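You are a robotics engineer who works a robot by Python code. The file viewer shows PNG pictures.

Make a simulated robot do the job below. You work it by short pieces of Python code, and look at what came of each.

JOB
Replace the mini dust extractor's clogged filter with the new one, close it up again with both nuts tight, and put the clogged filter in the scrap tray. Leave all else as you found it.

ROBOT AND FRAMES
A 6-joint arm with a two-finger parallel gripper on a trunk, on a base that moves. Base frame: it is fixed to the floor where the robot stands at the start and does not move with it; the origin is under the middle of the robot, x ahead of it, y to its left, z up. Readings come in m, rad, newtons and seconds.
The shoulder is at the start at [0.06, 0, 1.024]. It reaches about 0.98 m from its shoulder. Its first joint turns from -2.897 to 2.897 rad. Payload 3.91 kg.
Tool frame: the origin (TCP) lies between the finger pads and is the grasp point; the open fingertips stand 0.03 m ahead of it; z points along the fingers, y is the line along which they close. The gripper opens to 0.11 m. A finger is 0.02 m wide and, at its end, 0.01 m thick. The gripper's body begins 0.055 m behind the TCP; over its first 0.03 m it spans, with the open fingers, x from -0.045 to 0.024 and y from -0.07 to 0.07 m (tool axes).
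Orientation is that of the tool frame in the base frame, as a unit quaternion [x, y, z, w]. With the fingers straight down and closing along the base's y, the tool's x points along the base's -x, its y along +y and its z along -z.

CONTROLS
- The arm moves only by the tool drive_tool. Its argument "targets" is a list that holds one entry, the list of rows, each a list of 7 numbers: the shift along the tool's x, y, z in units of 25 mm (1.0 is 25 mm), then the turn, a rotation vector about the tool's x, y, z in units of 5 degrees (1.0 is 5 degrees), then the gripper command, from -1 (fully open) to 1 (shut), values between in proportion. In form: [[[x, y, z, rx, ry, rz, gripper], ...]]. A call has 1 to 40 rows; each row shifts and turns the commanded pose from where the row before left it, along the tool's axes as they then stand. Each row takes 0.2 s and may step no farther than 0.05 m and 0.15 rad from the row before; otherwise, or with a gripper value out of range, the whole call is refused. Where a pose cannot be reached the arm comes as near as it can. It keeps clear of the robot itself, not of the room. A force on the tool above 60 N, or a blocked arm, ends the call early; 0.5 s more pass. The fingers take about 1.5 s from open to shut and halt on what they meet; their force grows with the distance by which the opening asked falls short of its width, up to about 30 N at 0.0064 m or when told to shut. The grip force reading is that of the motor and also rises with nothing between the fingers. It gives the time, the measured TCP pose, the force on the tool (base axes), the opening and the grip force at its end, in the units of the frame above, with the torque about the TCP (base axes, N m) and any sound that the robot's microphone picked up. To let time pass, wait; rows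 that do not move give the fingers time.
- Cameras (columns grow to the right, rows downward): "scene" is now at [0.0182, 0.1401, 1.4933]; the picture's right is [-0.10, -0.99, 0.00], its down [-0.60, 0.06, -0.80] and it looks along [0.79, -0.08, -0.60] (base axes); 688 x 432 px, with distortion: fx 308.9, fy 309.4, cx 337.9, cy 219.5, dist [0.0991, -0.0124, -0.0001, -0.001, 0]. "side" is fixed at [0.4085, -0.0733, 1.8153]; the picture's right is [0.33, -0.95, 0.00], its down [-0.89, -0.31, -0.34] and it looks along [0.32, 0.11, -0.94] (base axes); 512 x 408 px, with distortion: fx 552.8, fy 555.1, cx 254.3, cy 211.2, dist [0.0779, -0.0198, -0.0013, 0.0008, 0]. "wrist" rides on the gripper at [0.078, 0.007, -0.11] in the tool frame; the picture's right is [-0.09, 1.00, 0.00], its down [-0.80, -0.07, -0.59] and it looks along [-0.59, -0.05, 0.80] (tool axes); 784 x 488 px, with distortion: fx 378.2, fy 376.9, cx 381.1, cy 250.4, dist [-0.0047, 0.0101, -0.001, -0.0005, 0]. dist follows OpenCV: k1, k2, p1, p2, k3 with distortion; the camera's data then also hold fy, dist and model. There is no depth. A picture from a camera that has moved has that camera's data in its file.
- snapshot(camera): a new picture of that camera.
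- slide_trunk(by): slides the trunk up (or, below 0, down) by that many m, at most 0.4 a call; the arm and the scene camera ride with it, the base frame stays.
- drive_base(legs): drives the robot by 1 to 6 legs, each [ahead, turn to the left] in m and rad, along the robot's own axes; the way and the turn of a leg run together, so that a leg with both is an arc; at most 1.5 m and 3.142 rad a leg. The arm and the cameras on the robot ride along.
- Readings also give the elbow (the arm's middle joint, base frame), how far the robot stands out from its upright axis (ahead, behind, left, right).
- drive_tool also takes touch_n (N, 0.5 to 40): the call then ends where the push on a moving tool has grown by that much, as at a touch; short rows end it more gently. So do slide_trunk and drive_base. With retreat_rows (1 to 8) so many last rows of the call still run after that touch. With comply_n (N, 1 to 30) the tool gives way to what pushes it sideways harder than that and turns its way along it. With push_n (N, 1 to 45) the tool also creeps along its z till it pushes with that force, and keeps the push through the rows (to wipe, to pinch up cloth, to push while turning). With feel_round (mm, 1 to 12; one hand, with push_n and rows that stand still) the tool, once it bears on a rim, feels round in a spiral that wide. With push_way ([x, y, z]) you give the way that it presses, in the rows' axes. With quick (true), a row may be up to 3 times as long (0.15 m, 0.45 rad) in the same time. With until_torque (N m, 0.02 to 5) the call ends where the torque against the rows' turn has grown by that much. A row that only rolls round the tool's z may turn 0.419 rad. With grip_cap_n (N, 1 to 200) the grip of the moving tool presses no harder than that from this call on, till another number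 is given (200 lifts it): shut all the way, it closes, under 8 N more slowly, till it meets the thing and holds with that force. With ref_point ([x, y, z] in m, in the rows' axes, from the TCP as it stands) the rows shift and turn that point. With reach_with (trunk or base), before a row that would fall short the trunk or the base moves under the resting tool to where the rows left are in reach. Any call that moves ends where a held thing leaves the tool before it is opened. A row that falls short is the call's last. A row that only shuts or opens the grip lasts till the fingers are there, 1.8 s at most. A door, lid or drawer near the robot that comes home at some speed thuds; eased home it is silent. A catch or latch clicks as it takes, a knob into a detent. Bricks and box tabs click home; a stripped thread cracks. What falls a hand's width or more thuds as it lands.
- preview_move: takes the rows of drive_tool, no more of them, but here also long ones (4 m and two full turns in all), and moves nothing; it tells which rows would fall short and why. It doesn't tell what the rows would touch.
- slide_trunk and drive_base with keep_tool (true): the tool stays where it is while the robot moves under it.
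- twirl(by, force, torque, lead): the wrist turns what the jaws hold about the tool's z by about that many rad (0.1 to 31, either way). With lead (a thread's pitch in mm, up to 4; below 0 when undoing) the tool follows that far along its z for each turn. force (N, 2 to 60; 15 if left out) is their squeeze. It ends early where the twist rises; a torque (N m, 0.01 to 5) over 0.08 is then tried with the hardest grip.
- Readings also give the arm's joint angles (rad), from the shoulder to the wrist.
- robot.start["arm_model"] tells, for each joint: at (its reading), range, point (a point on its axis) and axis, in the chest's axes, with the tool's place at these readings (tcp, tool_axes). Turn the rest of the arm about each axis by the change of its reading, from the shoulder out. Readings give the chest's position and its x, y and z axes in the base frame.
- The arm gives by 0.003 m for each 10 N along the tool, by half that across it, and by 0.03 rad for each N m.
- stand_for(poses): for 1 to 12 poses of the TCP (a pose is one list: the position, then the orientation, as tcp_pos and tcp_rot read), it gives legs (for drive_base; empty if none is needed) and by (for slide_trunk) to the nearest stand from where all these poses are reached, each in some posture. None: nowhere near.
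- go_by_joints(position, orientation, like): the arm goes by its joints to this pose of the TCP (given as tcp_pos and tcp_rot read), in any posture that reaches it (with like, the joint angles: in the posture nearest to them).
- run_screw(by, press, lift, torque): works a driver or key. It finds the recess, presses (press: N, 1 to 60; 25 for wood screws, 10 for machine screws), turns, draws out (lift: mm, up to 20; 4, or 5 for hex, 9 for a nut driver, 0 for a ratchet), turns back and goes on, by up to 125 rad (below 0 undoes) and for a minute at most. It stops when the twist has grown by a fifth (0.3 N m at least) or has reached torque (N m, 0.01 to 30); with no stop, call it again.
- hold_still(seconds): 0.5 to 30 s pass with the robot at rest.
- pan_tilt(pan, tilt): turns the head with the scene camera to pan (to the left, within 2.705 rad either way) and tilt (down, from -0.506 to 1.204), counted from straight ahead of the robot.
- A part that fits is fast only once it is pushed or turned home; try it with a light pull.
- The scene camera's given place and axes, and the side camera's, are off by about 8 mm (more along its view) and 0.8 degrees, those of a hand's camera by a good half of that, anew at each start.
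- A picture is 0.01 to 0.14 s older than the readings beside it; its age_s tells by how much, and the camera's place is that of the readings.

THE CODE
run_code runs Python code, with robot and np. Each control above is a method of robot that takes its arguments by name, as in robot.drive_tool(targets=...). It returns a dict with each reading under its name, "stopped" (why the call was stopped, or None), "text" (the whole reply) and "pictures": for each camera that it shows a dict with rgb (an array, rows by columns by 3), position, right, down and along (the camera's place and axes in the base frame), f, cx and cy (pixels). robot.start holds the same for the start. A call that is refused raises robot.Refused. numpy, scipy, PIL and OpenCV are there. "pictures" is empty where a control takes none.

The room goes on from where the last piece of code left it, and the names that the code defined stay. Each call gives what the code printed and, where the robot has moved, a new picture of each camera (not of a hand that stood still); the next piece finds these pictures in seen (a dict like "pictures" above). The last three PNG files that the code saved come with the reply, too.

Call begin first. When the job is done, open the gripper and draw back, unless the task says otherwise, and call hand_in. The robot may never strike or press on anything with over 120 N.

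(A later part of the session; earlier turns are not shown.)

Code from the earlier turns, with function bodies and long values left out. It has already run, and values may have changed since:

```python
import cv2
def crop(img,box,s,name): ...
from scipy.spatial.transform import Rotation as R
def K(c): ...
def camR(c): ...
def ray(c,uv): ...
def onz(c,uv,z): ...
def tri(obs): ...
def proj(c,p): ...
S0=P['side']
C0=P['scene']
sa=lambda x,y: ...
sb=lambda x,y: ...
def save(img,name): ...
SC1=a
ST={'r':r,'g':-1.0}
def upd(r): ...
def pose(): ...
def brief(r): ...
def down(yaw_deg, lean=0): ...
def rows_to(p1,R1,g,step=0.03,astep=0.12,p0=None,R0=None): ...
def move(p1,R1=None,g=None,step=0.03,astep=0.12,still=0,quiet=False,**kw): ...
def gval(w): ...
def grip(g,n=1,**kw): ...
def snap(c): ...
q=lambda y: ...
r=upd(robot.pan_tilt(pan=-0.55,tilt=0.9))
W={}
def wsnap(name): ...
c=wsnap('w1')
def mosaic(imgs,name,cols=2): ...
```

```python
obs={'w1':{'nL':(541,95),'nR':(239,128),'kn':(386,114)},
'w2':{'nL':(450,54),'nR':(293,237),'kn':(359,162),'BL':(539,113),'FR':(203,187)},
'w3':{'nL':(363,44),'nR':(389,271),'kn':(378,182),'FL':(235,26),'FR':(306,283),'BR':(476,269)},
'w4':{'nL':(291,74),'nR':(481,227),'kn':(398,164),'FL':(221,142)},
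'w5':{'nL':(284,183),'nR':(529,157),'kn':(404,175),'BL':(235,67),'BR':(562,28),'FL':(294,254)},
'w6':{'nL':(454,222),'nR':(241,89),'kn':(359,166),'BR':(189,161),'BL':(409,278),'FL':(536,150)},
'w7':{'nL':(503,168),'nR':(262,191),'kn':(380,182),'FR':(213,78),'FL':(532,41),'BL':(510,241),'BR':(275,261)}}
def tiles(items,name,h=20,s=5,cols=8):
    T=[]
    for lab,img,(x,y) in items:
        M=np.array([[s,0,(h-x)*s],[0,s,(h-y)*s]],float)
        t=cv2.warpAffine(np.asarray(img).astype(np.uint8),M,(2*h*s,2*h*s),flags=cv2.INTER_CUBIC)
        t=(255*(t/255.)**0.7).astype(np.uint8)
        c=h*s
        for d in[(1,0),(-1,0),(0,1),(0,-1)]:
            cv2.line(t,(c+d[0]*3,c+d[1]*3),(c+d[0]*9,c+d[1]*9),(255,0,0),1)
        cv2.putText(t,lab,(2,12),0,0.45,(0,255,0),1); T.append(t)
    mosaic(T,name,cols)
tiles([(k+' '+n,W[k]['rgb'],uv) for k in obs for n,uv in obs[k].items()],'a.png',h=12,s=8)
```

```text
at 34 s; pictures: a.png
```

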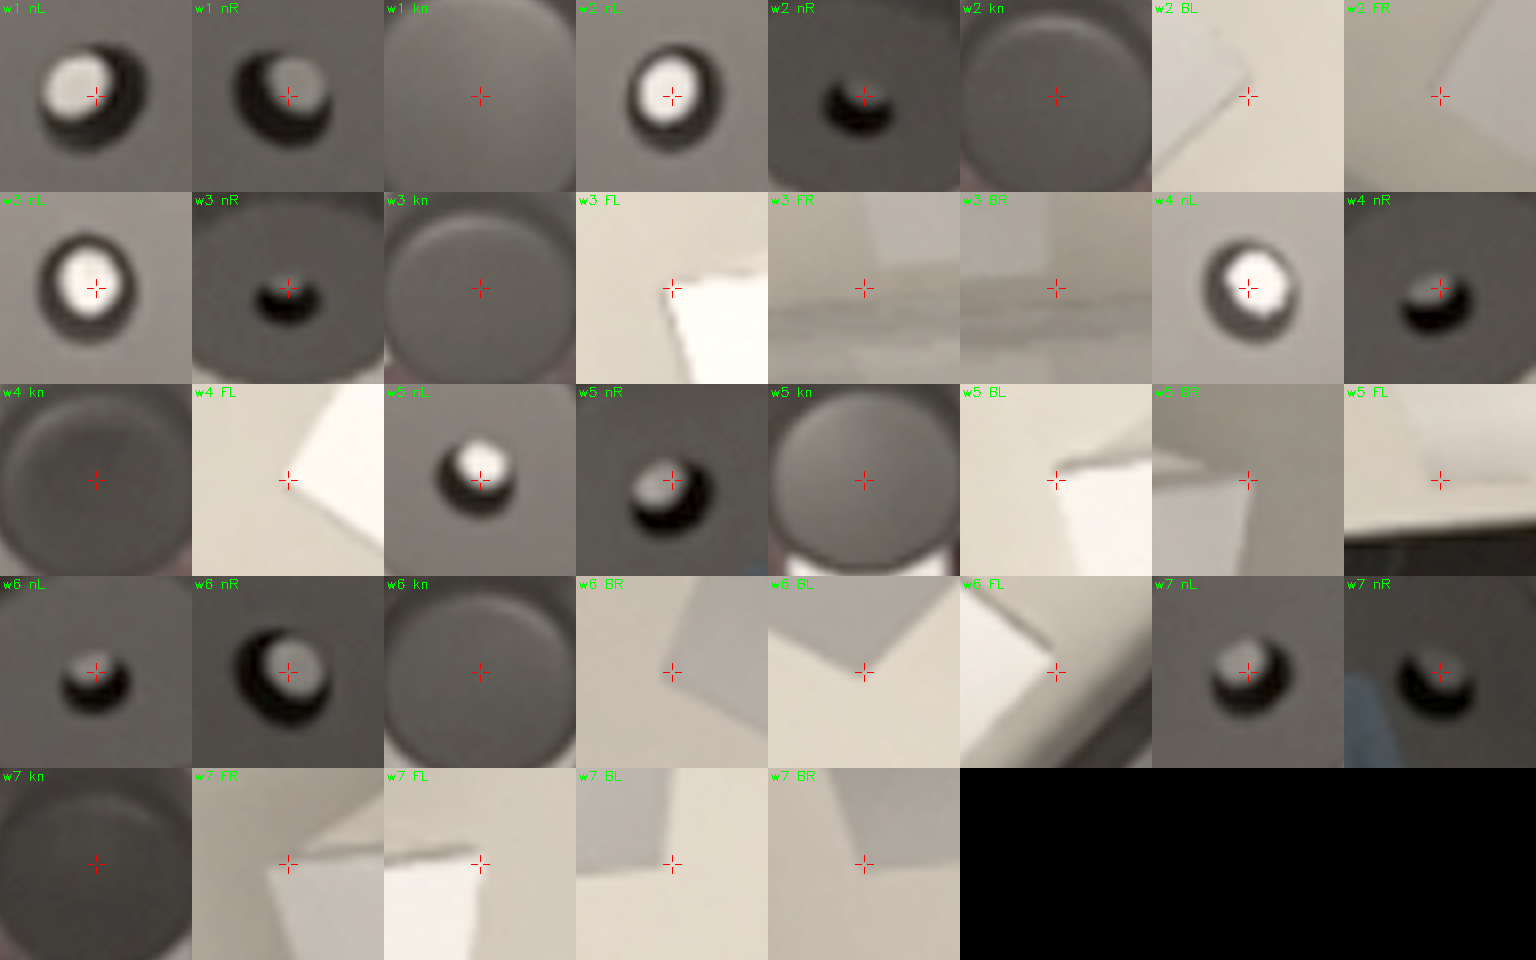

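```python
from scipy.optimize import least_squares
off={'w1':{'nL':(-3,3),'nR':(-5,4)},
'w2':{'nL':(2,3),'nR':(-6,10),'kn':(0,8),'BL':(4,-18),'FR':(-7,1)},
'w3':{'nL':(-9,1),'nR':(0,11),'kn':(0,14),'FL':(-7,0),'FR':(14,-20),'BR':(-8,-15)},
'w4':{'nL':(3,3),'nR':(-4,15),'kn':(-1,12),'FL':(-3,2)},
'w5':{'nL':(-4,-1),'nR':(0,17),'kn':(2,2),'BL':(-1,-6),'BR':(4,0),'FL':(-12,7)},
'w6':{'nL':(0,11),'nR':(-5,6),'kn':(2,10),'BR':(-10,10),'BL':(-4,6),'FL':(-2,-12)},
'w7':{'nL':(4,5),'nR':(-4,11),'kn':(1,16),'FR':(-22,4),'FL':(3,-8),'BL':(-7,5),'BR':(-5,8)}}
OB=[(k,n,np.array(obs[k][n])+np.array(o)/8) for k in off for n,o in off[k].items()]
OB+=[('w0','nL',np.array([243.5,157.5])),('w0','nR',np.array([89.5,175.5]))][:0]
names=['nL','nR','kn','FL','FR','BL','BR']
def corr(c,x):
    Rc=camR(c); d=dict(c); d['position']=np.array(c['position'])+Rc@x[:3]
    Rn=Rc@R.from_rotvec(x[3:6]).as_matrix(); d['right'],d['down'],d['along']=Rn.T; return d
p0=np.concatenate([tri([(W[k],uv) for k,n,uv in OB if n==m])[0] for m in names])
def res(x):
    Pn=dict(zip(names,x[6:].reshape(-1,3)))
    e=[proj(corr(W[k],x),Pn[n])[0]-uv for k,n,uv in OB]
    return np.concatenate([np.ravel(e)/0.5,x[:3]/0.004,x[3:6]/0.008])
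x0=np.concatenate([np.zeros(6),p0]); print('before',np.std(res(x0)[:-6])*.5)
s=least_squares(res,x0,x_scale=0.001); HE=s.x[:6]; print('after',np.std(s.fun[:-6])*.5,HE)
cov=np.linalg.inv(s.jac.T@s.jac); print(np.sqrt(np.diag(cov)))
PT=dict(zip(names,s.x[6:].reshape(-1,3)))
for n in names: print(n,PT[n])
print((s.fun[:-6]*.5).reshape(-1,2).T)
# camera in tool frame
for k in('w1','w3','w5'):
    c=corr(W[k],HE); Rt=R.from_quat(W[k]['q']); print(Rt.inv().apply(np.array(W[k]['position'])-W[k]['tcp']),Rt.inv().apply(c['position']-W[k]['tcp']))
```

```text
before 5.56696587572399
after 0.7211310894818783 [-0.0058  0.0045  0.0024 -0.0037 -0.0018  0.0069]
[0.0005 0.0023 0.0031 0.0022 0.0025 0.0033 0.0002 0.0003 0.0039 0.0003 0.0003 0.0039 0.0001 0.0001 0.0039 0.0004 0.0004 0.0039 0.0004 0.0005 0.004  0.0004
 0.0004 0.0039 0.0004 0.0004 0.0039]
nL [0.6723 0.0599 0.8906]
nR [ 0.7273 -0.0605  0.8913]
kn [ 0.6996 -0.0004  0.8955]
FL [0.6148 0.0461 0.8788]
FR [ 0.6794 -0.0941  0.8804]
BL [0.7202 0.0946 0.8792]
BR [ 0.7849 -0.0463  0.8795]
[[ 1.2704  0.8017 -1.7966 -0.3279 -1.0017 -0.8559 -0.2116  0.7186  0.2305  0.1557  0.3538  0.4425  0.3995 -0.228   0.4794  0.146   0.3407  0.5867 -0.0391
   0.2411 -0.0402 -0.3483  0.4592 -0.6005 -0.2916 -0.0737 -1.1925 -0.5493  0.1007 -0.2061 -0.271  -0.0342  0.4243 -0.0294  0.0716  0.8814]
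 [ 1.1724  0.9611 -0.3921 -0.2488  0.0513 -0.459   0.384  -0.0695  0.4145  0.2378  0.1634  0.1909  0.0754 -0.0068 -0.5207 -0.8253  0.3498 -0.3925  0.8156
   0.1436 -0.2541  0.3124 -0.6923  1.1745 -0.1978  1.3203 -0.0109  1.733   1.9486 -1.6617 -1.1236 -1.093  -0.4408 -1.5637 -0.817  -0.595 ]]
[ 0.0797  0.0045 -0.1088] [ 0.0752 -0.0018 -0.1095]
[ 0.0772  0.0071 -0.11  ] [ 0.0727  0.0009 -0.1107]
[ 0.0782  0.0067 -0.1105] [ 0.0737  0.0004 -0.1111]
at 34 s; pictures: none, as the robot has not moved
```

```python
c=W['w7']
# nominal camera in tool frame (mean)
ps=[];Rs=[]
for k in W:
    Rt=R.from_quat(W[k]['q']); ps.append(Rt.inv().apply(np.array(W[k]['position'])-W[k]['tcp'])); Rs.append(Rt.inv()*R.from_matrix(camR(W[k])))
print(np.mean(ps,0),np.std(ps,0)); Rm=R.concatenate(Rs).mean(); print(Rm.as_matrix().T,[np.degrees((Rm.inv()*q).magnitude()).round(2) for q in Rs])
CT=dict(c); CT['position']=np.mean(ps,0); CT['right'],CT['down'],CT['along']=Rm.as_matrix().T
tips=[[0.01,-0.05515,0.03],[-0.01,-0.05515,0.03],[0.01,0.05515,0.03],[-0.01,0.05515,0.03]]
print(proj(CT,tips)); print(proj(corr(CT,HE),tips))
tiles([('',W[k]['rgb'],uv) for k in('w2','w5') for uv in[(254,192),(266,231),(539,169),(532,207)]],'a.png',h=20,s=8,cols=4)
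```

```text
[ 0.0782  0.0064 -0.1093] [0.0009 0.0012 0.0009]
[[-0.0874  0.9962 -0.0005]
 [-0.8008 -0.0705 -0.5947]
 [-0.5925 -0.0516  0.8039]] [np.float64(0.13), np.float64(0.17), np.float64(0.1), np.float64(0.09), np.float64(0.13), np.float64(0.06), np.float64(0.12), np.float64(0.04)]
[[246.2734 192.5295]
 [259.7904 232.7049]
 [518.3735 170.8052]
 [512.3899 213.9636]]
[[258.7528 180.0539]
 [271.9096 221.6084]
 [535.917  155.4556]
 [528.7798 200.3776]]
at 34 s; pictures: a.png
```

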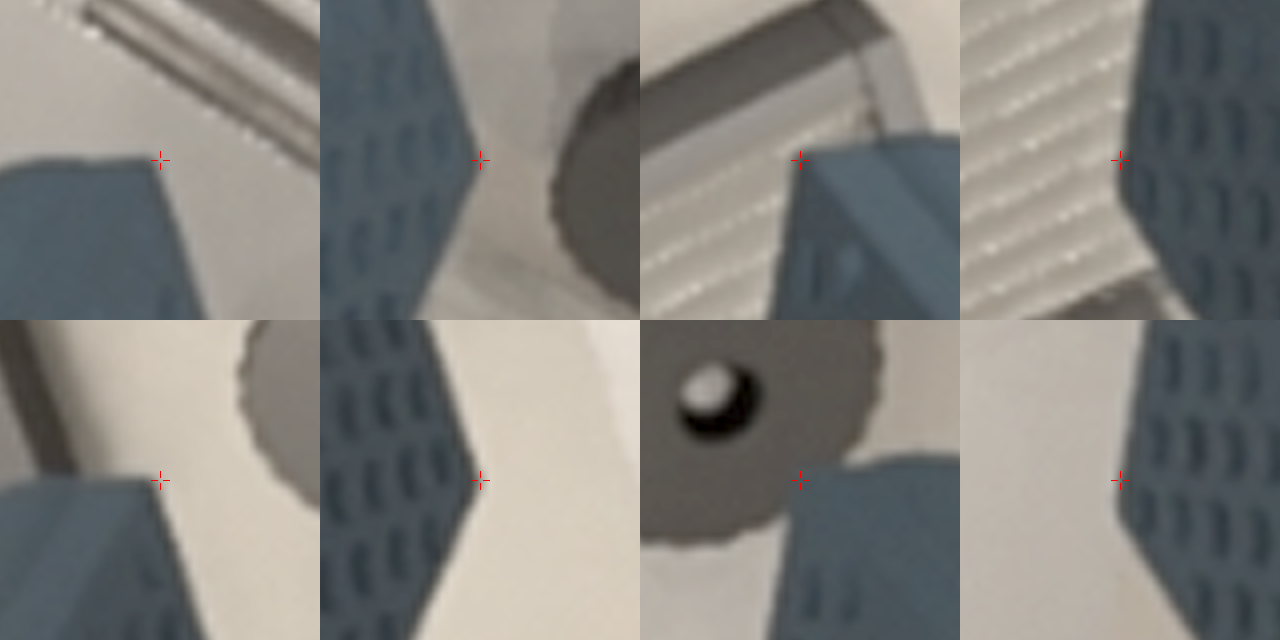

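```python
move([0.6723,0.0599,0.96],down(24),quiet=True)
grip(1.0)
move([0.6723,0.0599,0.94],down(24),still=2); c=wsnap('t0'); save(c['rgb'],'a.png')
r=move([0.6723,0.0599,0.895],down(24),step=0.002,touch_n=3)
r=upd(robot.hold_still(seconds=0.5)); brief(r)
c=wsnap('t1'); crop(c['rgb'],(280,100,520,300),4,'b.png')
```

```text
t 36.4 pos [0.6748, 0.0596, 0.9581] rot [-0.207, 0.978, -0.001, -0.002] F [0.3, 0.3, -0.4] M [0.02, 0.01, -0.02] open 0.0 gf 23.3 stopped None
    ['mean force: [0.1, 0.01, 0.09]', "joints allow a turn about the tool's z of: [3.491, -2.443]"]
t 37.1 pos [0.6711, 0.0602, 0.9404] rot [-0.207, 0.978, -0.001, -0.002] F [-1.1, -0.5, -0.4] M [0.01, 0.01, -0.02] open 0.0 gf 23.4 stopped None
    ['mean force: [-0.1, 0.07, -0.22]', "joints allow a turn about the tool's z of: [3.491, -2.443]"]
t 41.1 pos [0.6715, 0.0613, 0.9121] rot [-0.207, 0.978, 0.001, 0.001] F [-1.0, 0.7, 1.0] M [-0.04, -0.01, 0.02] open 0.0 gf 23.4 stopped stopped in row 17: the force on the tool changed by as much as was asked; the commanded pose now lies on the row's line, as far along as the tool got
    ["joints allow a turn about the tool's z of: [3.491, -2.443]", "stopped in row 17: the force on the tool changed by as much as was asked; the commanded pose now lies on the row's line, as far along as the tool got"]
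t 41.6 pos [0.6715, 0.0613, 0.9121] rot [-0.207, 0.978, 0.001, 0.001] F [-0.7, -0.2, -0.2] M [-0.04, 0.0, 0.0] open 0.0 gf 23.8 stopped None
    ['mean force: [-0.17, 0.08, 0.66]']
at 42 s; pictures: scene, wrist, side, a.png, b.png
```

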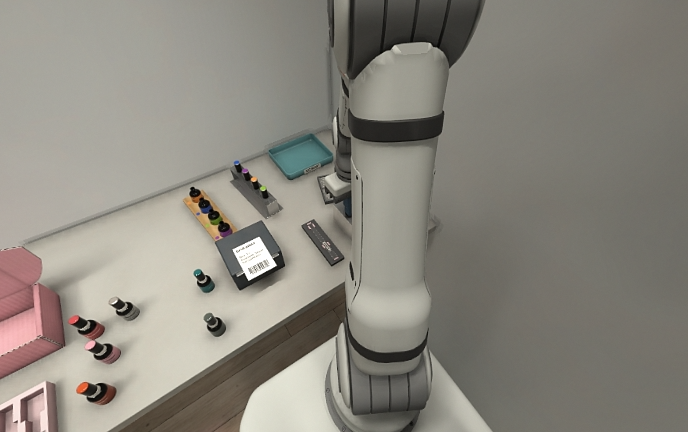

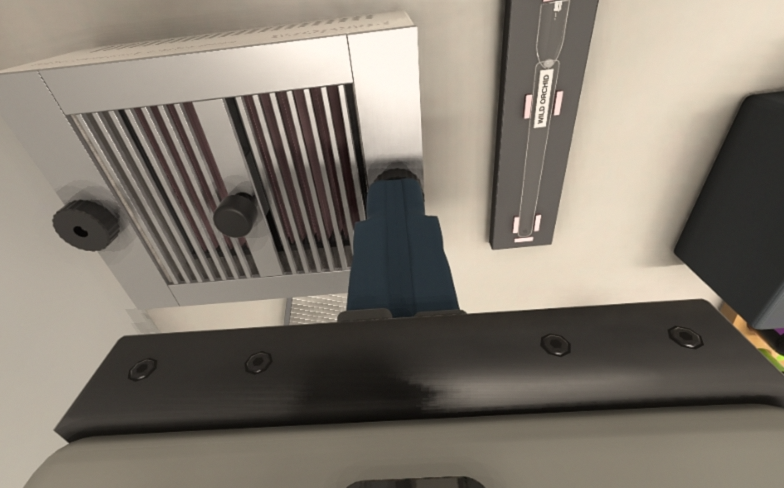

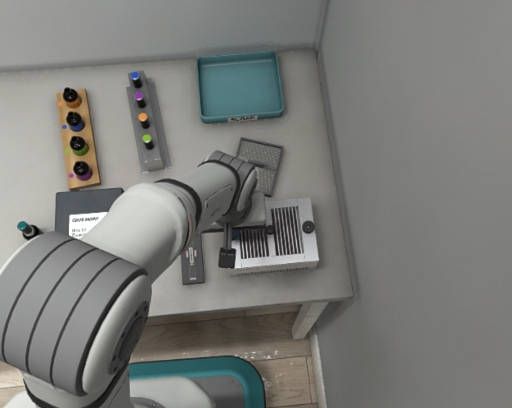

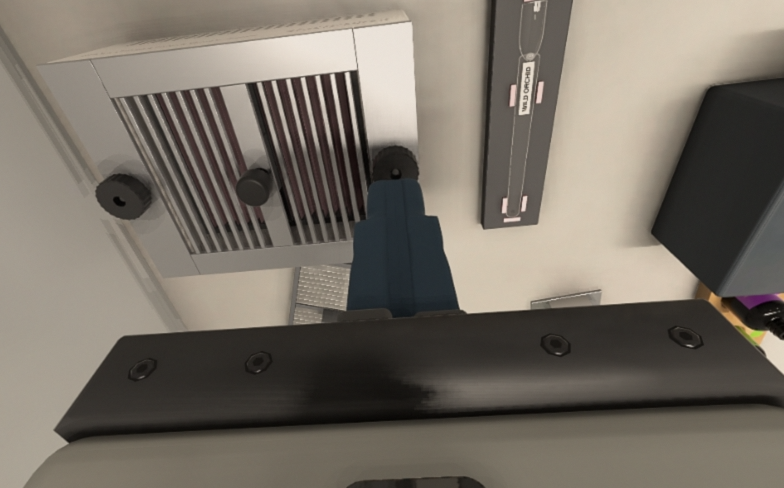

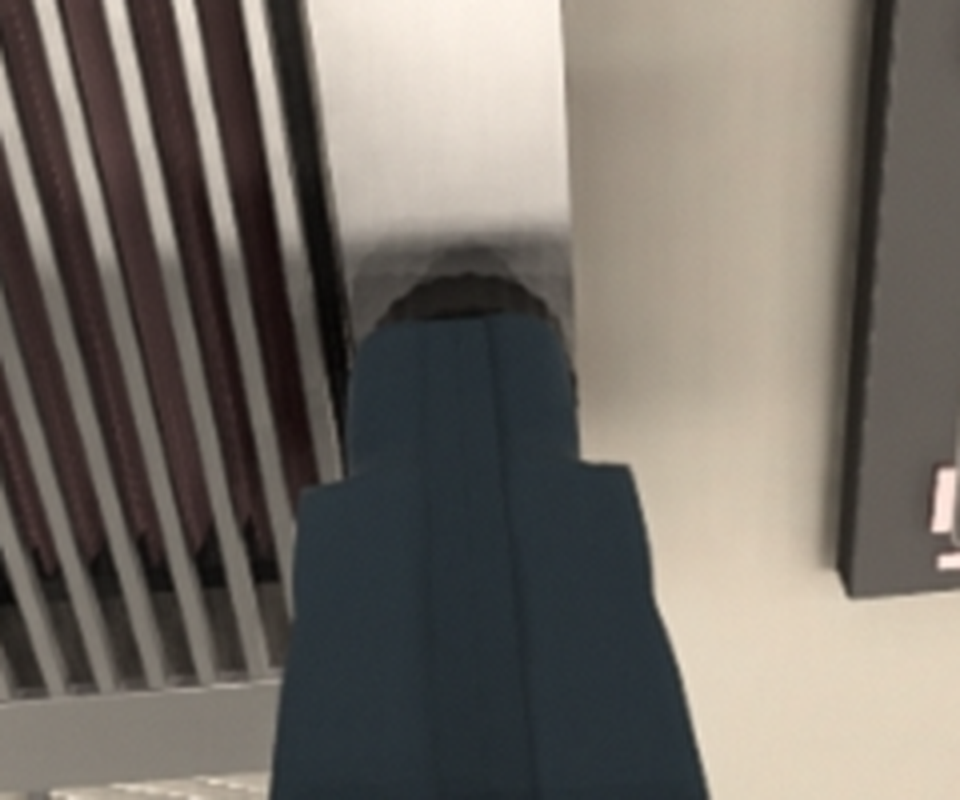

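```python
AM=robot.start['arm_model']
def fk(r):
    q=np.array(r['joint angles']); p=np.array(AM['tcp']); Rt=R.from_matrix(np.array(AM['tool_axes']).T)
    for i in reversed(range(7)):
        ax=np.array(AM['axis'][i]); 
        if np.linalg.norm(ax)==0: continue
        Q=R.from_rotvec(ax/np.linalg.norm(ax)*(q[i]-AM['at'][i])); o=np.array(AM['point'][i]); p=Q.apply(p-o)+o; Rt=Q*Rt
    C=R.from_matrix(np.array(r['chest axes']).T); return C.apply(p)+np.array(r['chest position']),C*Rt
Rct=R.from_matrix(camR(CT)); pct=np.array(CT['position'])
def camtcp(c):
    Rt=R.from_matrix(camR(c))*Rct.inv(); return np.array(c['position'])-Rt.apply(pct),Rt
L=[]
for dz in[-0.4,-0.2,-0.2,-0.2,-0.2,0.2,0.2,-0.2,-0.2]:
    r=upd(robot.drive_tool(targets=[[[0,0,dz,0,0,0,1],[0,0,0,0,0,0,1],[0,0,0,0,0,0,1]]]))
    c=snap('wrist'); print(dz*25,r['tcp_pos'],camtcp(c)[0],fk(r)[0],np.degrees((down(24).inv()*camtcp(c)[1]).as_rotvec()).round(2),r['chest position'])
```

```text
-10.0 [0.6714, 0.0602, 0.9232] [0.6713 0.0603 0.9213] [0.6717 0.0606 0.9219] [-0.04  0.03  0.02] [0.2341, 0.0641, 1.0232]
-5.0 [0.6721, 0.0615, 0.9277] [0.6715 0.0608 0.9269] [0.672  0.0606 0.927 ] [-0.07 -0.13  0.04] [0.2339, 0.0641, 1.0232]
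-5.0 [0.6713, 0.061, 0.9324] [0.6711 0.0606 0.9316] [0.6719 0.0606 0.9315] [-0.05 -0.15 -0.  ] [0.2339, 0.0641, 1.0232]
-5.0 [0.6707, 0.0601, 0.9371] [0.6715 0.0602 0.9379] [0.6722 0.0607 0.9367] [-0.03 -0.11  0.06] [0.2339, 0.0642, 1.0232]
-5.0 [0.6716, 0.06, 0.9416] [0.6717 0.0599 0.9418] [0.6725 0.0606 0.9415] [-0.03 -0.11  0.07] [0.2339, 0.0641, 1.0232]
5.0 [0.6702, 0.0608, 0.9365] [0.6714 0.0599 0.935 ] [0.6714 0.0606 0.9358] [-0.15  0.04 -0.01] [0.2337, 0.0641, 1.0232]
5.0 [0.6727, 0.0587, 0.9317] [0.6721 0.0596 0.9327] [0.6728 0.0594 0.9316] [-0.   -0.09 -0.04] [0.2337, 0.0642, 1.0232]
-5.0 [0.6721, 0.0594, 0.9363] [0.6718 0.0599 0.9358] [0.673  0.0597 0.9368] [-0.12 -0.07  0.07] [0.2339, 0.0641, 1.0232]
-5.0 [0.6725, 0.0597, 0.9438] [0.6729 0.06   0.9415] [0.6732 0.0597 0.9412] [-0.1  -0.08  0.05] [0.2339, 0.0641, 1.0232]
at 48 s; pictures: scene, wrist, side
```

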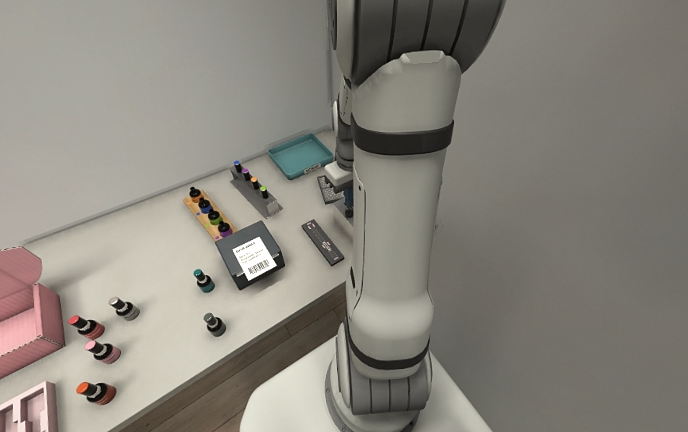

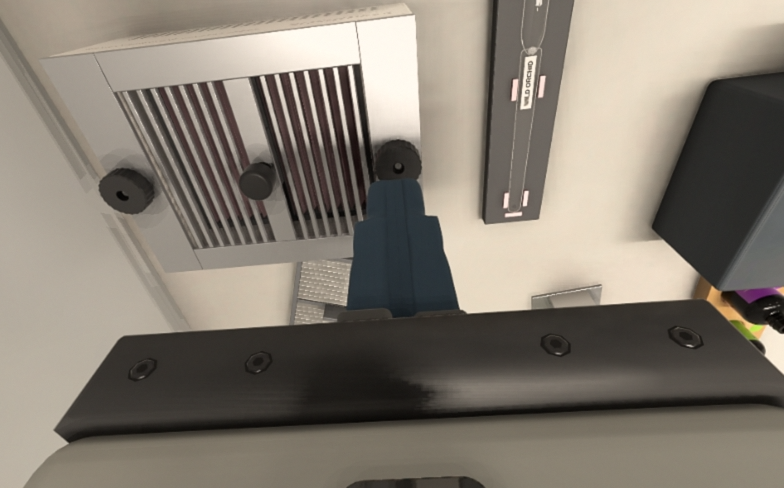

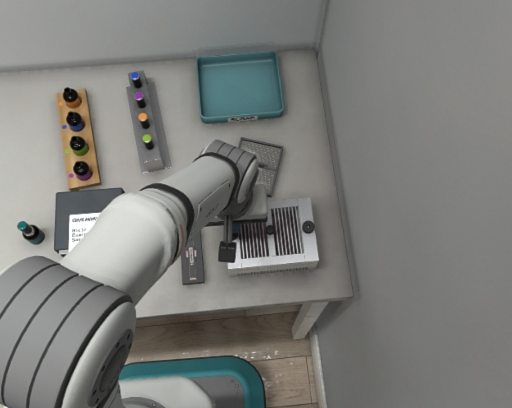

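```python
def pose():
    return fk(ST['r'])
def wsnap(name):
    rr=robot.snapshot(camera='wrist'); c=rr['pictures']['wrist']
    c['tcp']=np.array(ST['r']['tcp_pos']); c['q']=np.array(ST['r']['tcp_rot']); c['fk']=pose(); W[name]=c; return c
wsnap('t2')
ob2={'t0':{'nL':(396,174),'nR':(119,201),'kn':(252,189),'FR':(38,65),'FL':(412,22),'BR':(165,278)},
't1':{'nR':(80,231),'kn':(232,220),'FL':(416,27),'BR':(138,309)},
't2':{'nL':(398,168),'nR':(122,195),'kn':(255,183),'FR':(42,59),'FL':(415,16),'BR':(168,272)}}
tiles([(k+' '+n,W[k]['rgb'],uv) for k in ob2 for n,uv in ob2[k].items()],'a.png',h=12,s=8)
```

```text
at 48 s; pictures: a.png
```

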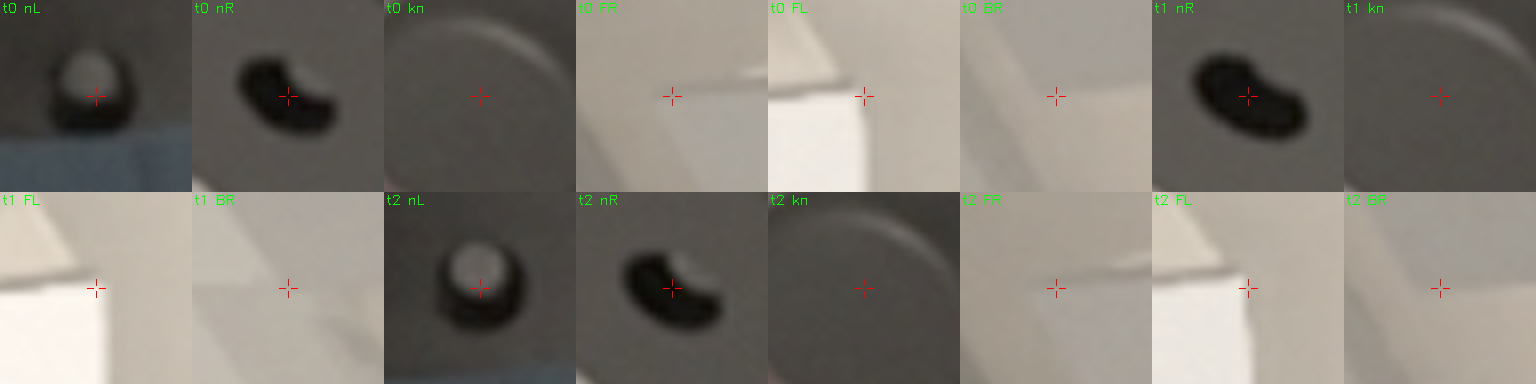

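```python
off2={'t0':{'nL':(-3,-3),'nR':(0,0),'FR':(-20,2),'FL':(-4,-5),'BR':(-17,-3)},
't1':{'nR':(2,-3),'FL':(10,-7)},
't2':{'nL':(1,-1),'nR':(1,0),'FR':(-30,-2),'FL':(-4,-11),'BR':(-20,3)}}
OB2=OB+[(k,n,np.array(ob2[k][n])+np.array(o)/8) for k in off2 for n,o in off2[k].items()]
views=sorted(set(k for k,_,_ in OB2))
tipuv=np.array([(253.3,191.7),(266,232),(539,167.8),(531.6,212)])
def res(x):
    Pn=dict(zip(names,x[6:27].reshape(-1,3))); nu=dict(zip(views,x[27:27+6*len(views)].reshape(-1,6))); hw,hx,hz=x[-3:]
    cams={k:corr(corr(W[k],nu[k]),x) for k in views}
    e=[proj(cams[k],Pn[n])[0]-uv for k,n,uv in OB2]
    tp=proj(corr(CT,x),[[hx,-hw,hz],[-hx,-hw,hz],[hx,hw,hz],[-hx,hw,hz]])-tipuv
    nn=x[27:27+6*len(views)].reshape(-1,6)/np.array([.0005]*3+[.001]*3)
    return np.concatenate([np.ravel(e)/0.4,tp.ravel()/1.0,nn.ravel(),x[:3]/0.005,x[3:6]/0.008,[(Pn['nL'][2]-0.8817)/0.001,(hw-0.056)/0.001,(hx-0.01)/0.001,(hz-0.03)/0.002]])
x0=np.concatenate([HE,np.concatenate([PT[n] for n in names]),np.zeros(6*len(views)),[0.055,0.01,0.03]])
s=least_squares(res,x0,x_scale=0.001); HE=s.x[:6]; print(np.std(s.fun[:2*len(OB2)])*.4,HE,s.x[-3:],s.fun[2*len(OB2):2*len(OB2)+8])
PT=dict(zip(names,s.x[6:27].reshape(-1,3)))
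for n in names: print(n,PT[n])
CTc=corr(CT,HE); print(CTc['position'])
NU=dict(zip(views,s.x[27:27+6*len(views)].reshape(-1,6)))
def wc(k):
    c=W[k]
    if k in NU: return corr(corr(c,NU[k]),HE)
    if 'fk' in c:
        p,Rt=c['fk']; d=dict(c); d['position']=p+Rt.apply(CTc['position']); d['right'],d['down'],d['along']=(Rt.as_matrix()@camR(CTc)).T; return d
    return corr(c,HE)
# new filter corners (top of frame), table etc.
for n,o in {'f1':[('w1',(489.5,233)),('w3',(732,46)),('w7',(472,261))],'f2':[('w1',(353.5,311)),('w3',(642,172)),('w2',(492,290))]}.items():
    print(n,*tri([(wc(k),uv) for k,uv in o]))
sobs={'nL':sa(288,815),'nR':sa(593,787),'kn':sa(441,797),'FL':sa(273,955),'FR':sa(636,920),'BL':sa(252,702),'BR':sa(600,670)}
s2=least_squares(lambda x:np.concatenate([np.ravel([proj(corr(S0,x),PT[n])[0]-uv for n,uv in sobs.items()])/0.4,x[:3]/np.array([.008,.008,.016]),x[3:]/0.014]),np.zeros(6),x_scale=.001)
SE=s2.x; print(SE,s2.fun); S0c=corr(S0,SE)
```

```text
0.25579525203860537 [-0.0057  0.0004  0.0039 -0.0035  0.0002  0.0023] [0.056  0.0098 0.0285] [ 0.5267 -0.3125  1.0604 -0.0306  0.8547  0.1012  0.6238 -0.2892]
nL [0.6712 0.0615 0.8815]
nR [ 0.7286 -0.0622  0.882 ]
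kn [ 0.6997 -0.0005  0.8861]
FL [0.6121 0.0471 0.869 ]
FR [ 0.6792 -0.0977  0.8699]
BL [0.7203 0.0972 0.8693]
BR [ 0.7877 -0.0475  0.8696]
[ 0.0761  0.0006 -0.1063]
f1 [0.7628 0.0902 0.8879] [0.0235, 0.0519, 0.0285]
f2 [0.8972 0.0377 0.8109] [0.0001, 0.0001, 0.0002]
[ 0.0003  0.0036 -0.0021  0.0034 -0.0019 -0.0049] [-0.0109 -0.0476  0.4487 -0.5349  0.2807  0.5735  0.3404  0.5747 -0.924   0.6948  0.3862 -0.4715 -0.5201 -0.8047  0.0363  0.4503 -0.1342  0.2424 -0.1366
 -0.3517]
at 48 s; pictures: none, as the robot has not moved
```

```python
vv=PT['nL']-PT['nR']; vv[2]=0; print(np.linalg.norm(vv)); vv/=np.linalg.norm(vv); uu=np.array([vv[1],-vv[0],0]); YAW=np.degrees(np.arctan2(uu[1],uu[0])); print(YAW,uu,vv)
O=(PT['nL']+PT['nR'])/2; O[2]=0; print(O)
def B(u,v,z): return O+u*uu+v*vv+np.array([0,0,z])
def E(p): d=np.array(p)-O; return np.array([d@uu,d@vv,d[2]])
for n in names: print(n,E(PT[n]))
def ortho(c,z,ur,vr,res=0.0006,grid=0.05,gamma=1.0):
    us=np.arange(ur[1],ur[0],-res); vs=np.arange(vr[1],vr[0],-res)
    V,U=np.meshgrid(vs,us); Pw=O+U[...,None]*uu+V[...,None]*vv+np.array([0,0,z])
    uv=proj(c,Pw.reshape(-1,3)).reshape(*U.shape,2).astype(np.float32)
    im=cv2.remap(np.asarray(c['rgb']).astype(np.uint8),uv[...,0],uv[...,1],cv2.INTER_CUBIC)
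    im=(255*(im/255.)**gamma).astype(np.uint8)
    if grid:
        ov=im.copy()
        for u in np.arange(np.ceil(ur[0]/grid),np.floor(ur[1]/grid)+1)*grid:
            y=int(round((ur[1]-u)/res)); cv2.line(ov,(0,y),(im.shape[1],y),(255,255,0),1); cv2.putText(im,'%g'%round(u*1000),(2,y-2),0,.4,(255,0,0),1); cv2.putText(ov,'%g'%round(u*1000),(2,y-2),0,.4,(255,0,0),1)
        for v in np.arange(np.ceil(vr[0]/grid),np.floor(vr[1]/grid)+1)*grid:
            x=int(round((vr[1]-v)/res)); cv2.line(ov,(x,0),(x,im.shape[0]),(255,255,0),1); cv2.putText(im,'%g'%round(v*1000),(x+2,12),0,.4,(255,0,0),1); cv2.putText(ov,'%g'%round(v*1000),(x+2,12),0,.4,(255,0,0),1)
        im=cv2.addWeighted(im,.65,ov,.35,0)
    return im
for n,o in {'table corner':[('w2',(134,163)),('w4',(428,298))],'bar BL':[('w1',(636,177)),('t2',(540,219)),('w2',(640,0))][:2],'bar BR':[('w1',(581,182)),('t2',(486,224)),('w2',(596,46))]}.items():
    p,e=tri([(wc(k),uv) for k,uv in o]); print(n,E(p),e)
save(ortho(S0c,0.80,(-0.16,0.48),(-0.22,0.56)),'a.png')
save(ortho(SC1,0.80,(-0.16,0.48),(-0.22,0.96),res=0.001),'b.png')
save(ortho(C0,0.80,(-0.16,0.48),(-0.22,0.96),res=0.001),'c.png')
```

```text
0.13641290129489952
24.877847569044448 [0.9072 0.4207 0.    ] [-0.4207  0.9072  0.    ]
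[ 0.6999 -0.0004  0.    ]
nL [-0.      0.0682  0.8815]
nR [-0.     -0.0682  0.882 ]
kn [-0.0002 -0.      0.8861]
FL [-0.0598  0.08    0.869 ]
FR [-0.0597 -0.0795  0.8699]
BL [0.0595 0.0799 0.8693]
BR [ 0.0598 -0.0797  0.8696]
table corner [-0.1138 -0.1447  0.8007] [0.0001, 0.0001]
bar BL [0.0847 0.17   0.8096] [0.0003, 0.0003]
bar BR [0.0797 0.1278 0.8178] [0.0, 0.0005, 0.0006]
at 48 s; pictures: a.png, b.png, c.png
```

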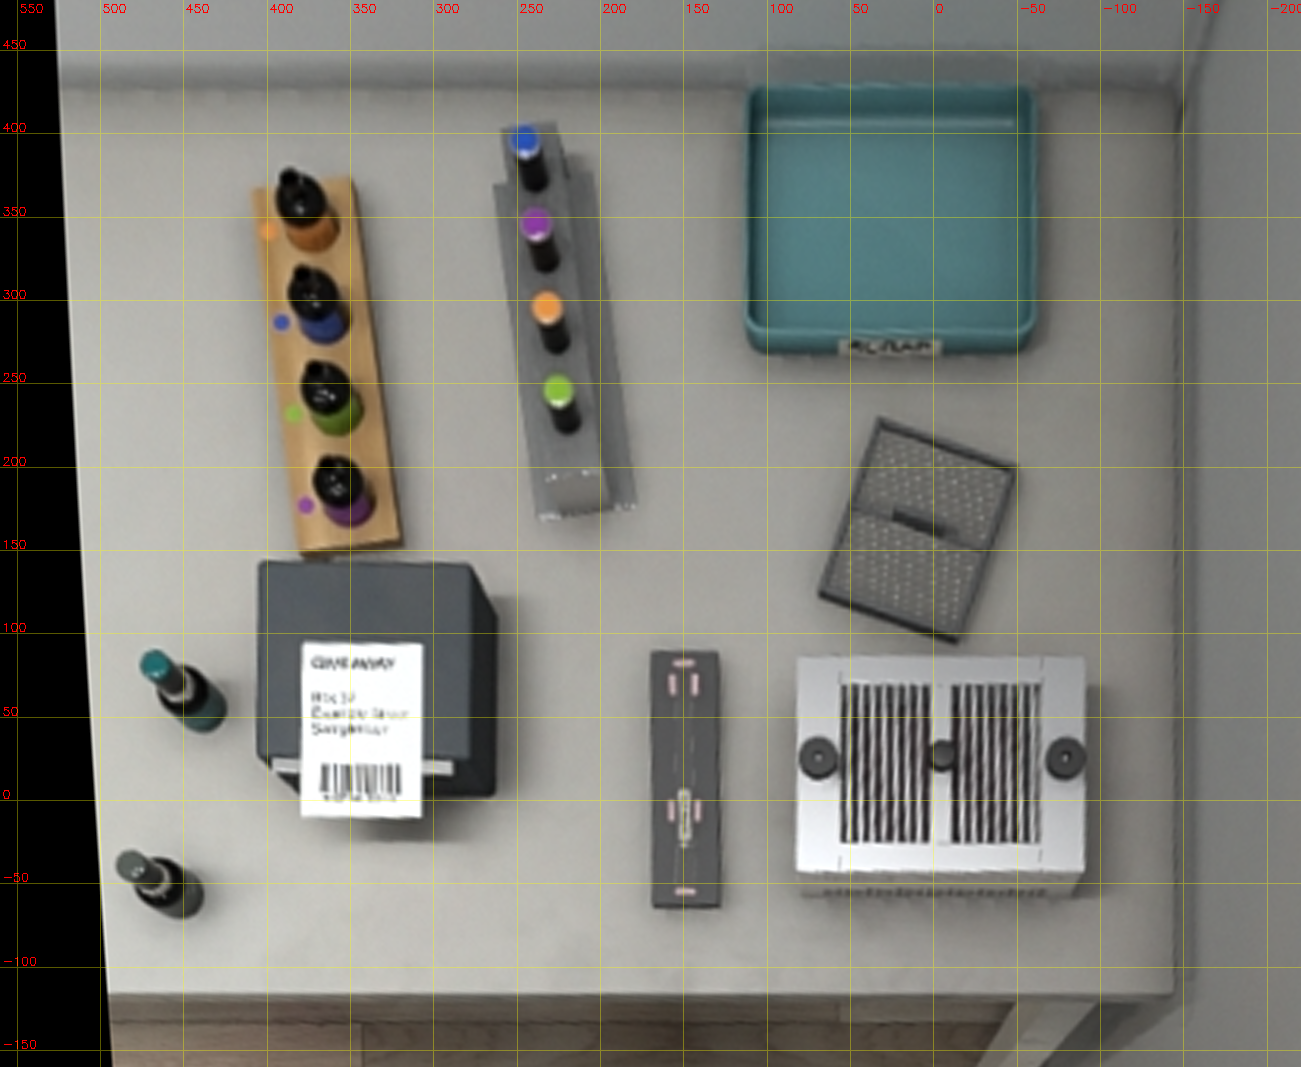

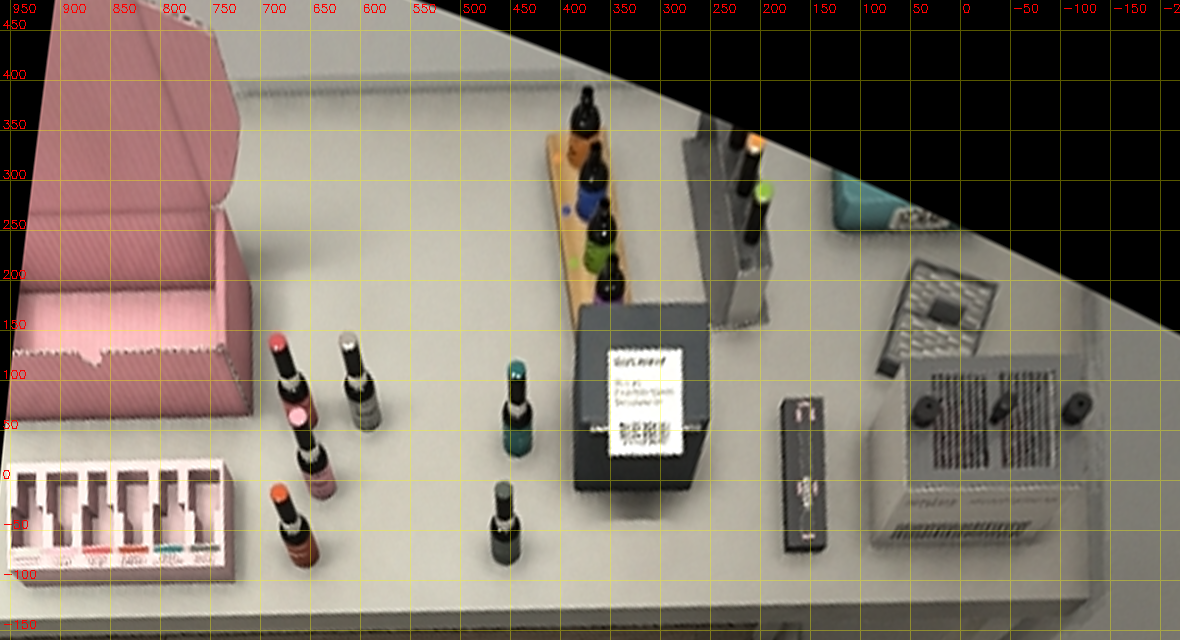

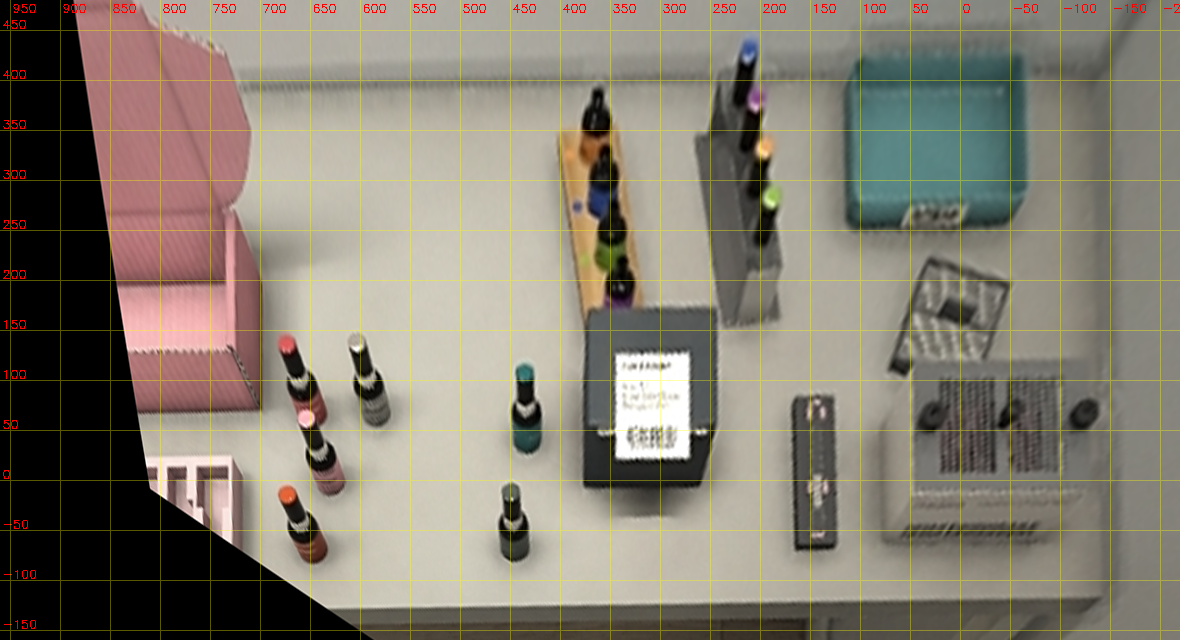

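```python
def goto(p,Rr=None,g=None,tol=0.0004,n=2,**kw):
    if Rr is None: Rr=pose()[1]
    r=move(p,Rr,g,quiet=True,still=1,**kw)
    for i in range(n):
        if r['stopped']: break
        p0,R0=pose()
        if np.linalg.norm(p0-p)<tol and (R0.inv()*Rr).magnitude()<0.004: break
        r=move(p,Rr,g,quiet=True,still=1,**kw)
    st(r); return r
def st(r=None):
    if r is None: r=ST['r']
    p,Rt=fk(r); x=-Rt.apply([1,0,0]); z=Rt.apply([0,0,1])
    mf=r.get('mean force')
    print('t',r['t'],'E',(E(p)*1000).round(1),'yaw %.1f'%(np.degrees(np.arctan2(x[1],x[0]))-YAW),'tilt',np.degrees([z@uu,z@vv]).round(2),'F(uvz)',(np.array([uu,vv,[0,0,1]])@np.array(mf if mf is not None else r['wrist_force'])).round(2),'mean' if mf is not None else '','M',r['moment'],'open',r['opening'],'gf',r['grasp_force'],r['stopped'] or '',[ (k,r[k]) for k in r if 'sound' in k or 'heard' in k])
def D(y=0,lean=0): return down(YAW+y,lean)
def hold(s=0.6):
    r=upd(robot.hold_still(seconds=s)); st(r); return r
r=grip(gval(0.04))
goto(B(0,0.0682,0.93),D(0)); c=wsnap('n0'); print(ST['r'].keys())
goto(B(0,0.0682,0.902),D(0),step=0.005,touch_n=4); c=wsnap('n1')
for k in('n0','n1'): print(proj(wc(k),PT['nL']))
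tiles([(k,W[k]['rgb'],proj(wc(k),PT['nL'])[0]) for k in('n0','n1')],'a.png',h=70,s=5,cols=2)
```

```text
t 48.9 pos [0.672, 0.0598, 0.9433] rot [-0.207, 0.978, 0.001, 0.001] F [0.9, -0.3, -0.4] M [0.0, 0.04, -0.02] open 0.0398 gf 0.1 stopped None
    ['mean force: [0.1, 0.1, -0.14]', "joints allow a turn about the tool's z of: [3.491, -2.443]"]
t 50.9 E [ -0.7  68.7 930.3] yaw -0.3 tilt [-0.36 -0.  ] F(uvz) [-0.11  0.71  0.5 ]  M [-0.02, 0.02, -0.02] open 0.0398 gf 0.0  []
dict_keys(['stopped', 'text', 't', 'tcp_pos', 'tcp_rot', 'wrist_force', 'moment', 'opening', 'grasp_force', 'joint angles', 'elbow', "joints allow a turn about the tool's z of", 'trunk travel left (down, up)', 'robot x, y, heading', 'stands out', 'chest position', 'chest axes', 'head pan, tilt', 'pictures'])
t 53.6 E [ -0.7  68.6 901.3] yaw 0.2 tilt [ 0.03 -0.26] F(uvz) [0.15 1.03 0.4 ]  M [-0.02, 0.02, 0.0] open 0.0398 gf 0.0  []
[[393.2738 181.6566]]
[[395.8849 214.4955]]
at 54 s; pictures: scene, wrist, side, a.png
```

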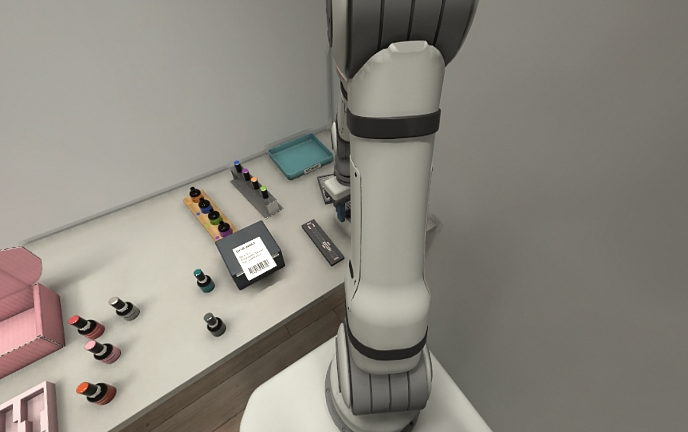

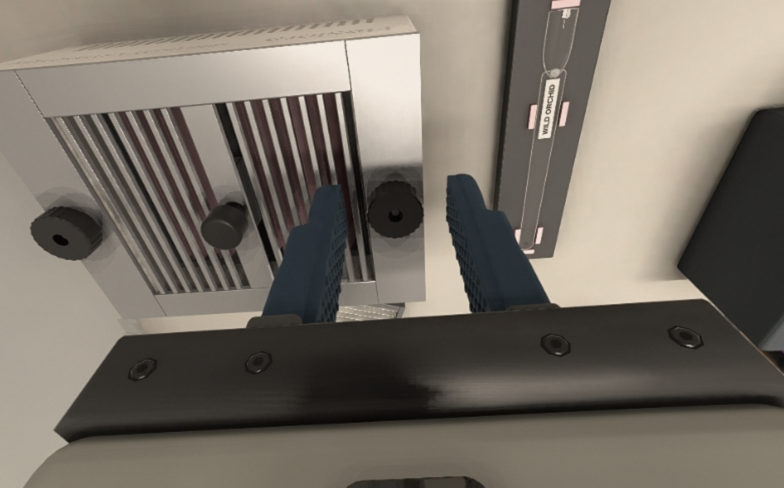

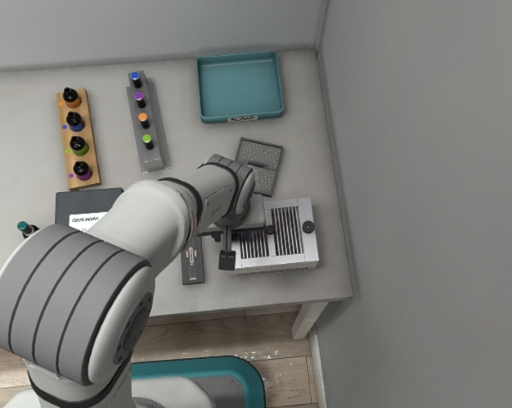

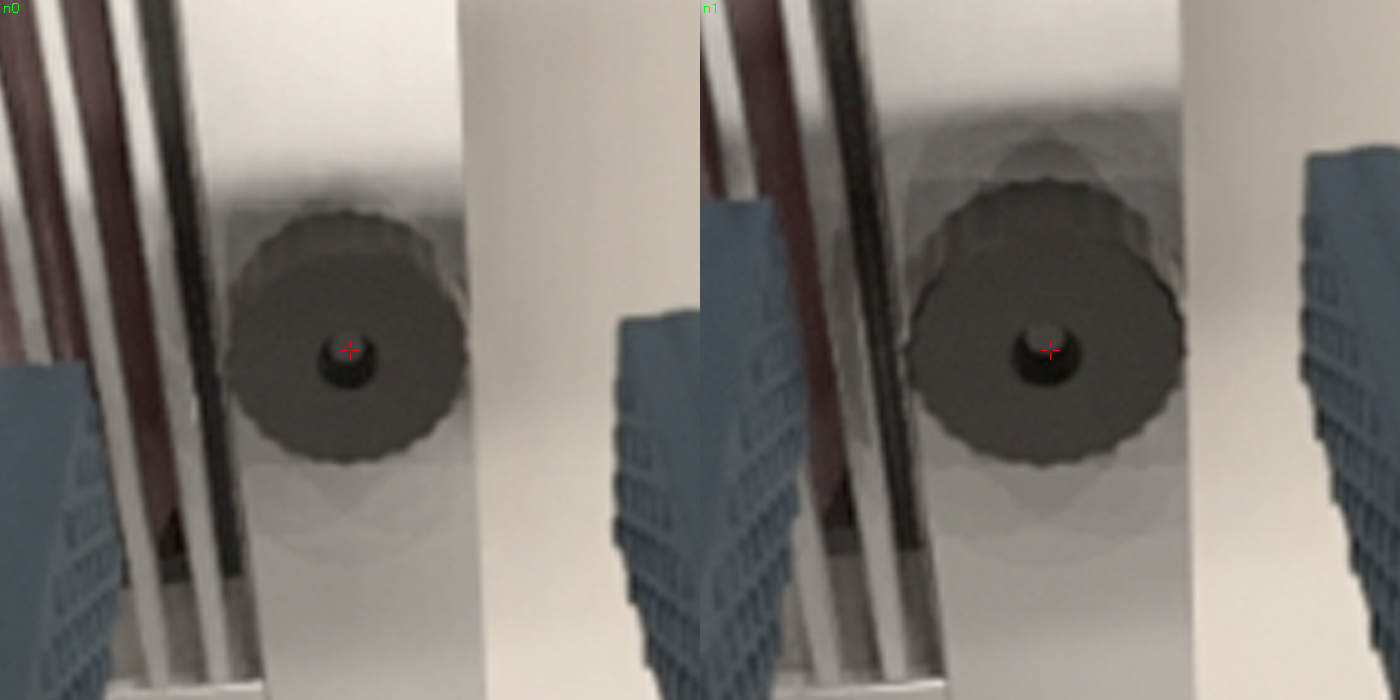

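```python
def rel(du=0,dv=0,dz=0,yaw=0,g=None,n=1,still=2,quiet=False,**kw):
    # shift in mm along the extractor's axes, open loop; yaw in deg (ccw from above) about the tool's axis
    if g is None: g=ST['g']
    ST['g']=g
    p,Rt=pose(); d=(du*uu+dv*vv+np.array([0,0,dz]))/1000
    rows=[]
    for i in range(n):
        Ri=Rt*R.from_rotvec([0,0,-np.radians(yaw)*i/n])
        rows.append([*map(float,Ri.inv().apply(d/n)/0.025),0,0,-yaw/n/5,float(g)])
    rows+=[[0,0,0,0,0,0,float(g)]]*still
    r=upd(robot.drive_tool(targets=[rows],**kw))
    if not quiet or r['stopped']: st(r)
    return r
rel(1.0,-0.6,0.5,still=4)
r=grip(1.0,grip_cap_n=8); r=hold(1.0)
print(r['text'])
c=wsnap('n2'); tiles([(k,W[k]['rgb'],proj(wc(k),PT['nL'])[0]) for k in('n2',)],'a.png',h=70,s=5,cols=1)
```

```text
t 54.7 E [ -0.2  68.2 902. ] yaw 0.2 tilt [-0.03 -0.23] F(uvz) [ 0.03 -0.08  0.16] mean M [-0.02, 0.01, -0.05] open 0.0398 gf 0.1  []
t 56.7 pos [0.671, 0.0612, 0.9029] rot [-0.218, 0.976, 0.0, 0.0] F [-0.4, 3.2, -0.9] M [0.09, -0.01, 0.01] open 0.0214 gf 5.8 stopped None
    ['mean force: [-0.03, 0.92, 0.03]', "joints allow a turn about the tool's z of: [3.491, -2.443]"]
t 57.7 E [  0.9  68.  902.4] yaw 0.2 tilt [ 0.12 -0.19] F(uvz) [ 1.46  3.   -0.14] mean M [0.08, 0.0, 0.0] open 0.0214 gf 6.5  []
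t: 57.7
tcp_pos: [0.671, 0.0612, 0.9029]
tcp_rot: [-0.218, 0.976, 0.0, 0.0]
wrist_force: [0.5, 3.2, 0.5]
mean force: [0.06, 3.34, -0.14]
moment: [0.08, 0.0, 0.0]
opening: 0.0214
grasp_force: 6.5
joint angles: [0.476, 0.286, 0.0, 2.276, -0.003, 0.576, -0.504]
elbow: [0.4381, 0.0739, 1.3989]
trunk travel left (down, up): [-0.449, 0.161]
robot x, y, heading: [0.2352, 0.0655, 0.407]
stands out: [0.46, 0.26, 0.263, 0.263]
chest position: [0.2339, 0.0644, 1.0232]
chest axes: [[0.918, 0.3966, -0.0003], [-0.3966, 0.918, -0.0002], [0.0002, 0.0003, 1.0]]
head pan, tilt: [-0.548, 0.902]
at 58 s; pictures: scene, wrist, side, a.png
```

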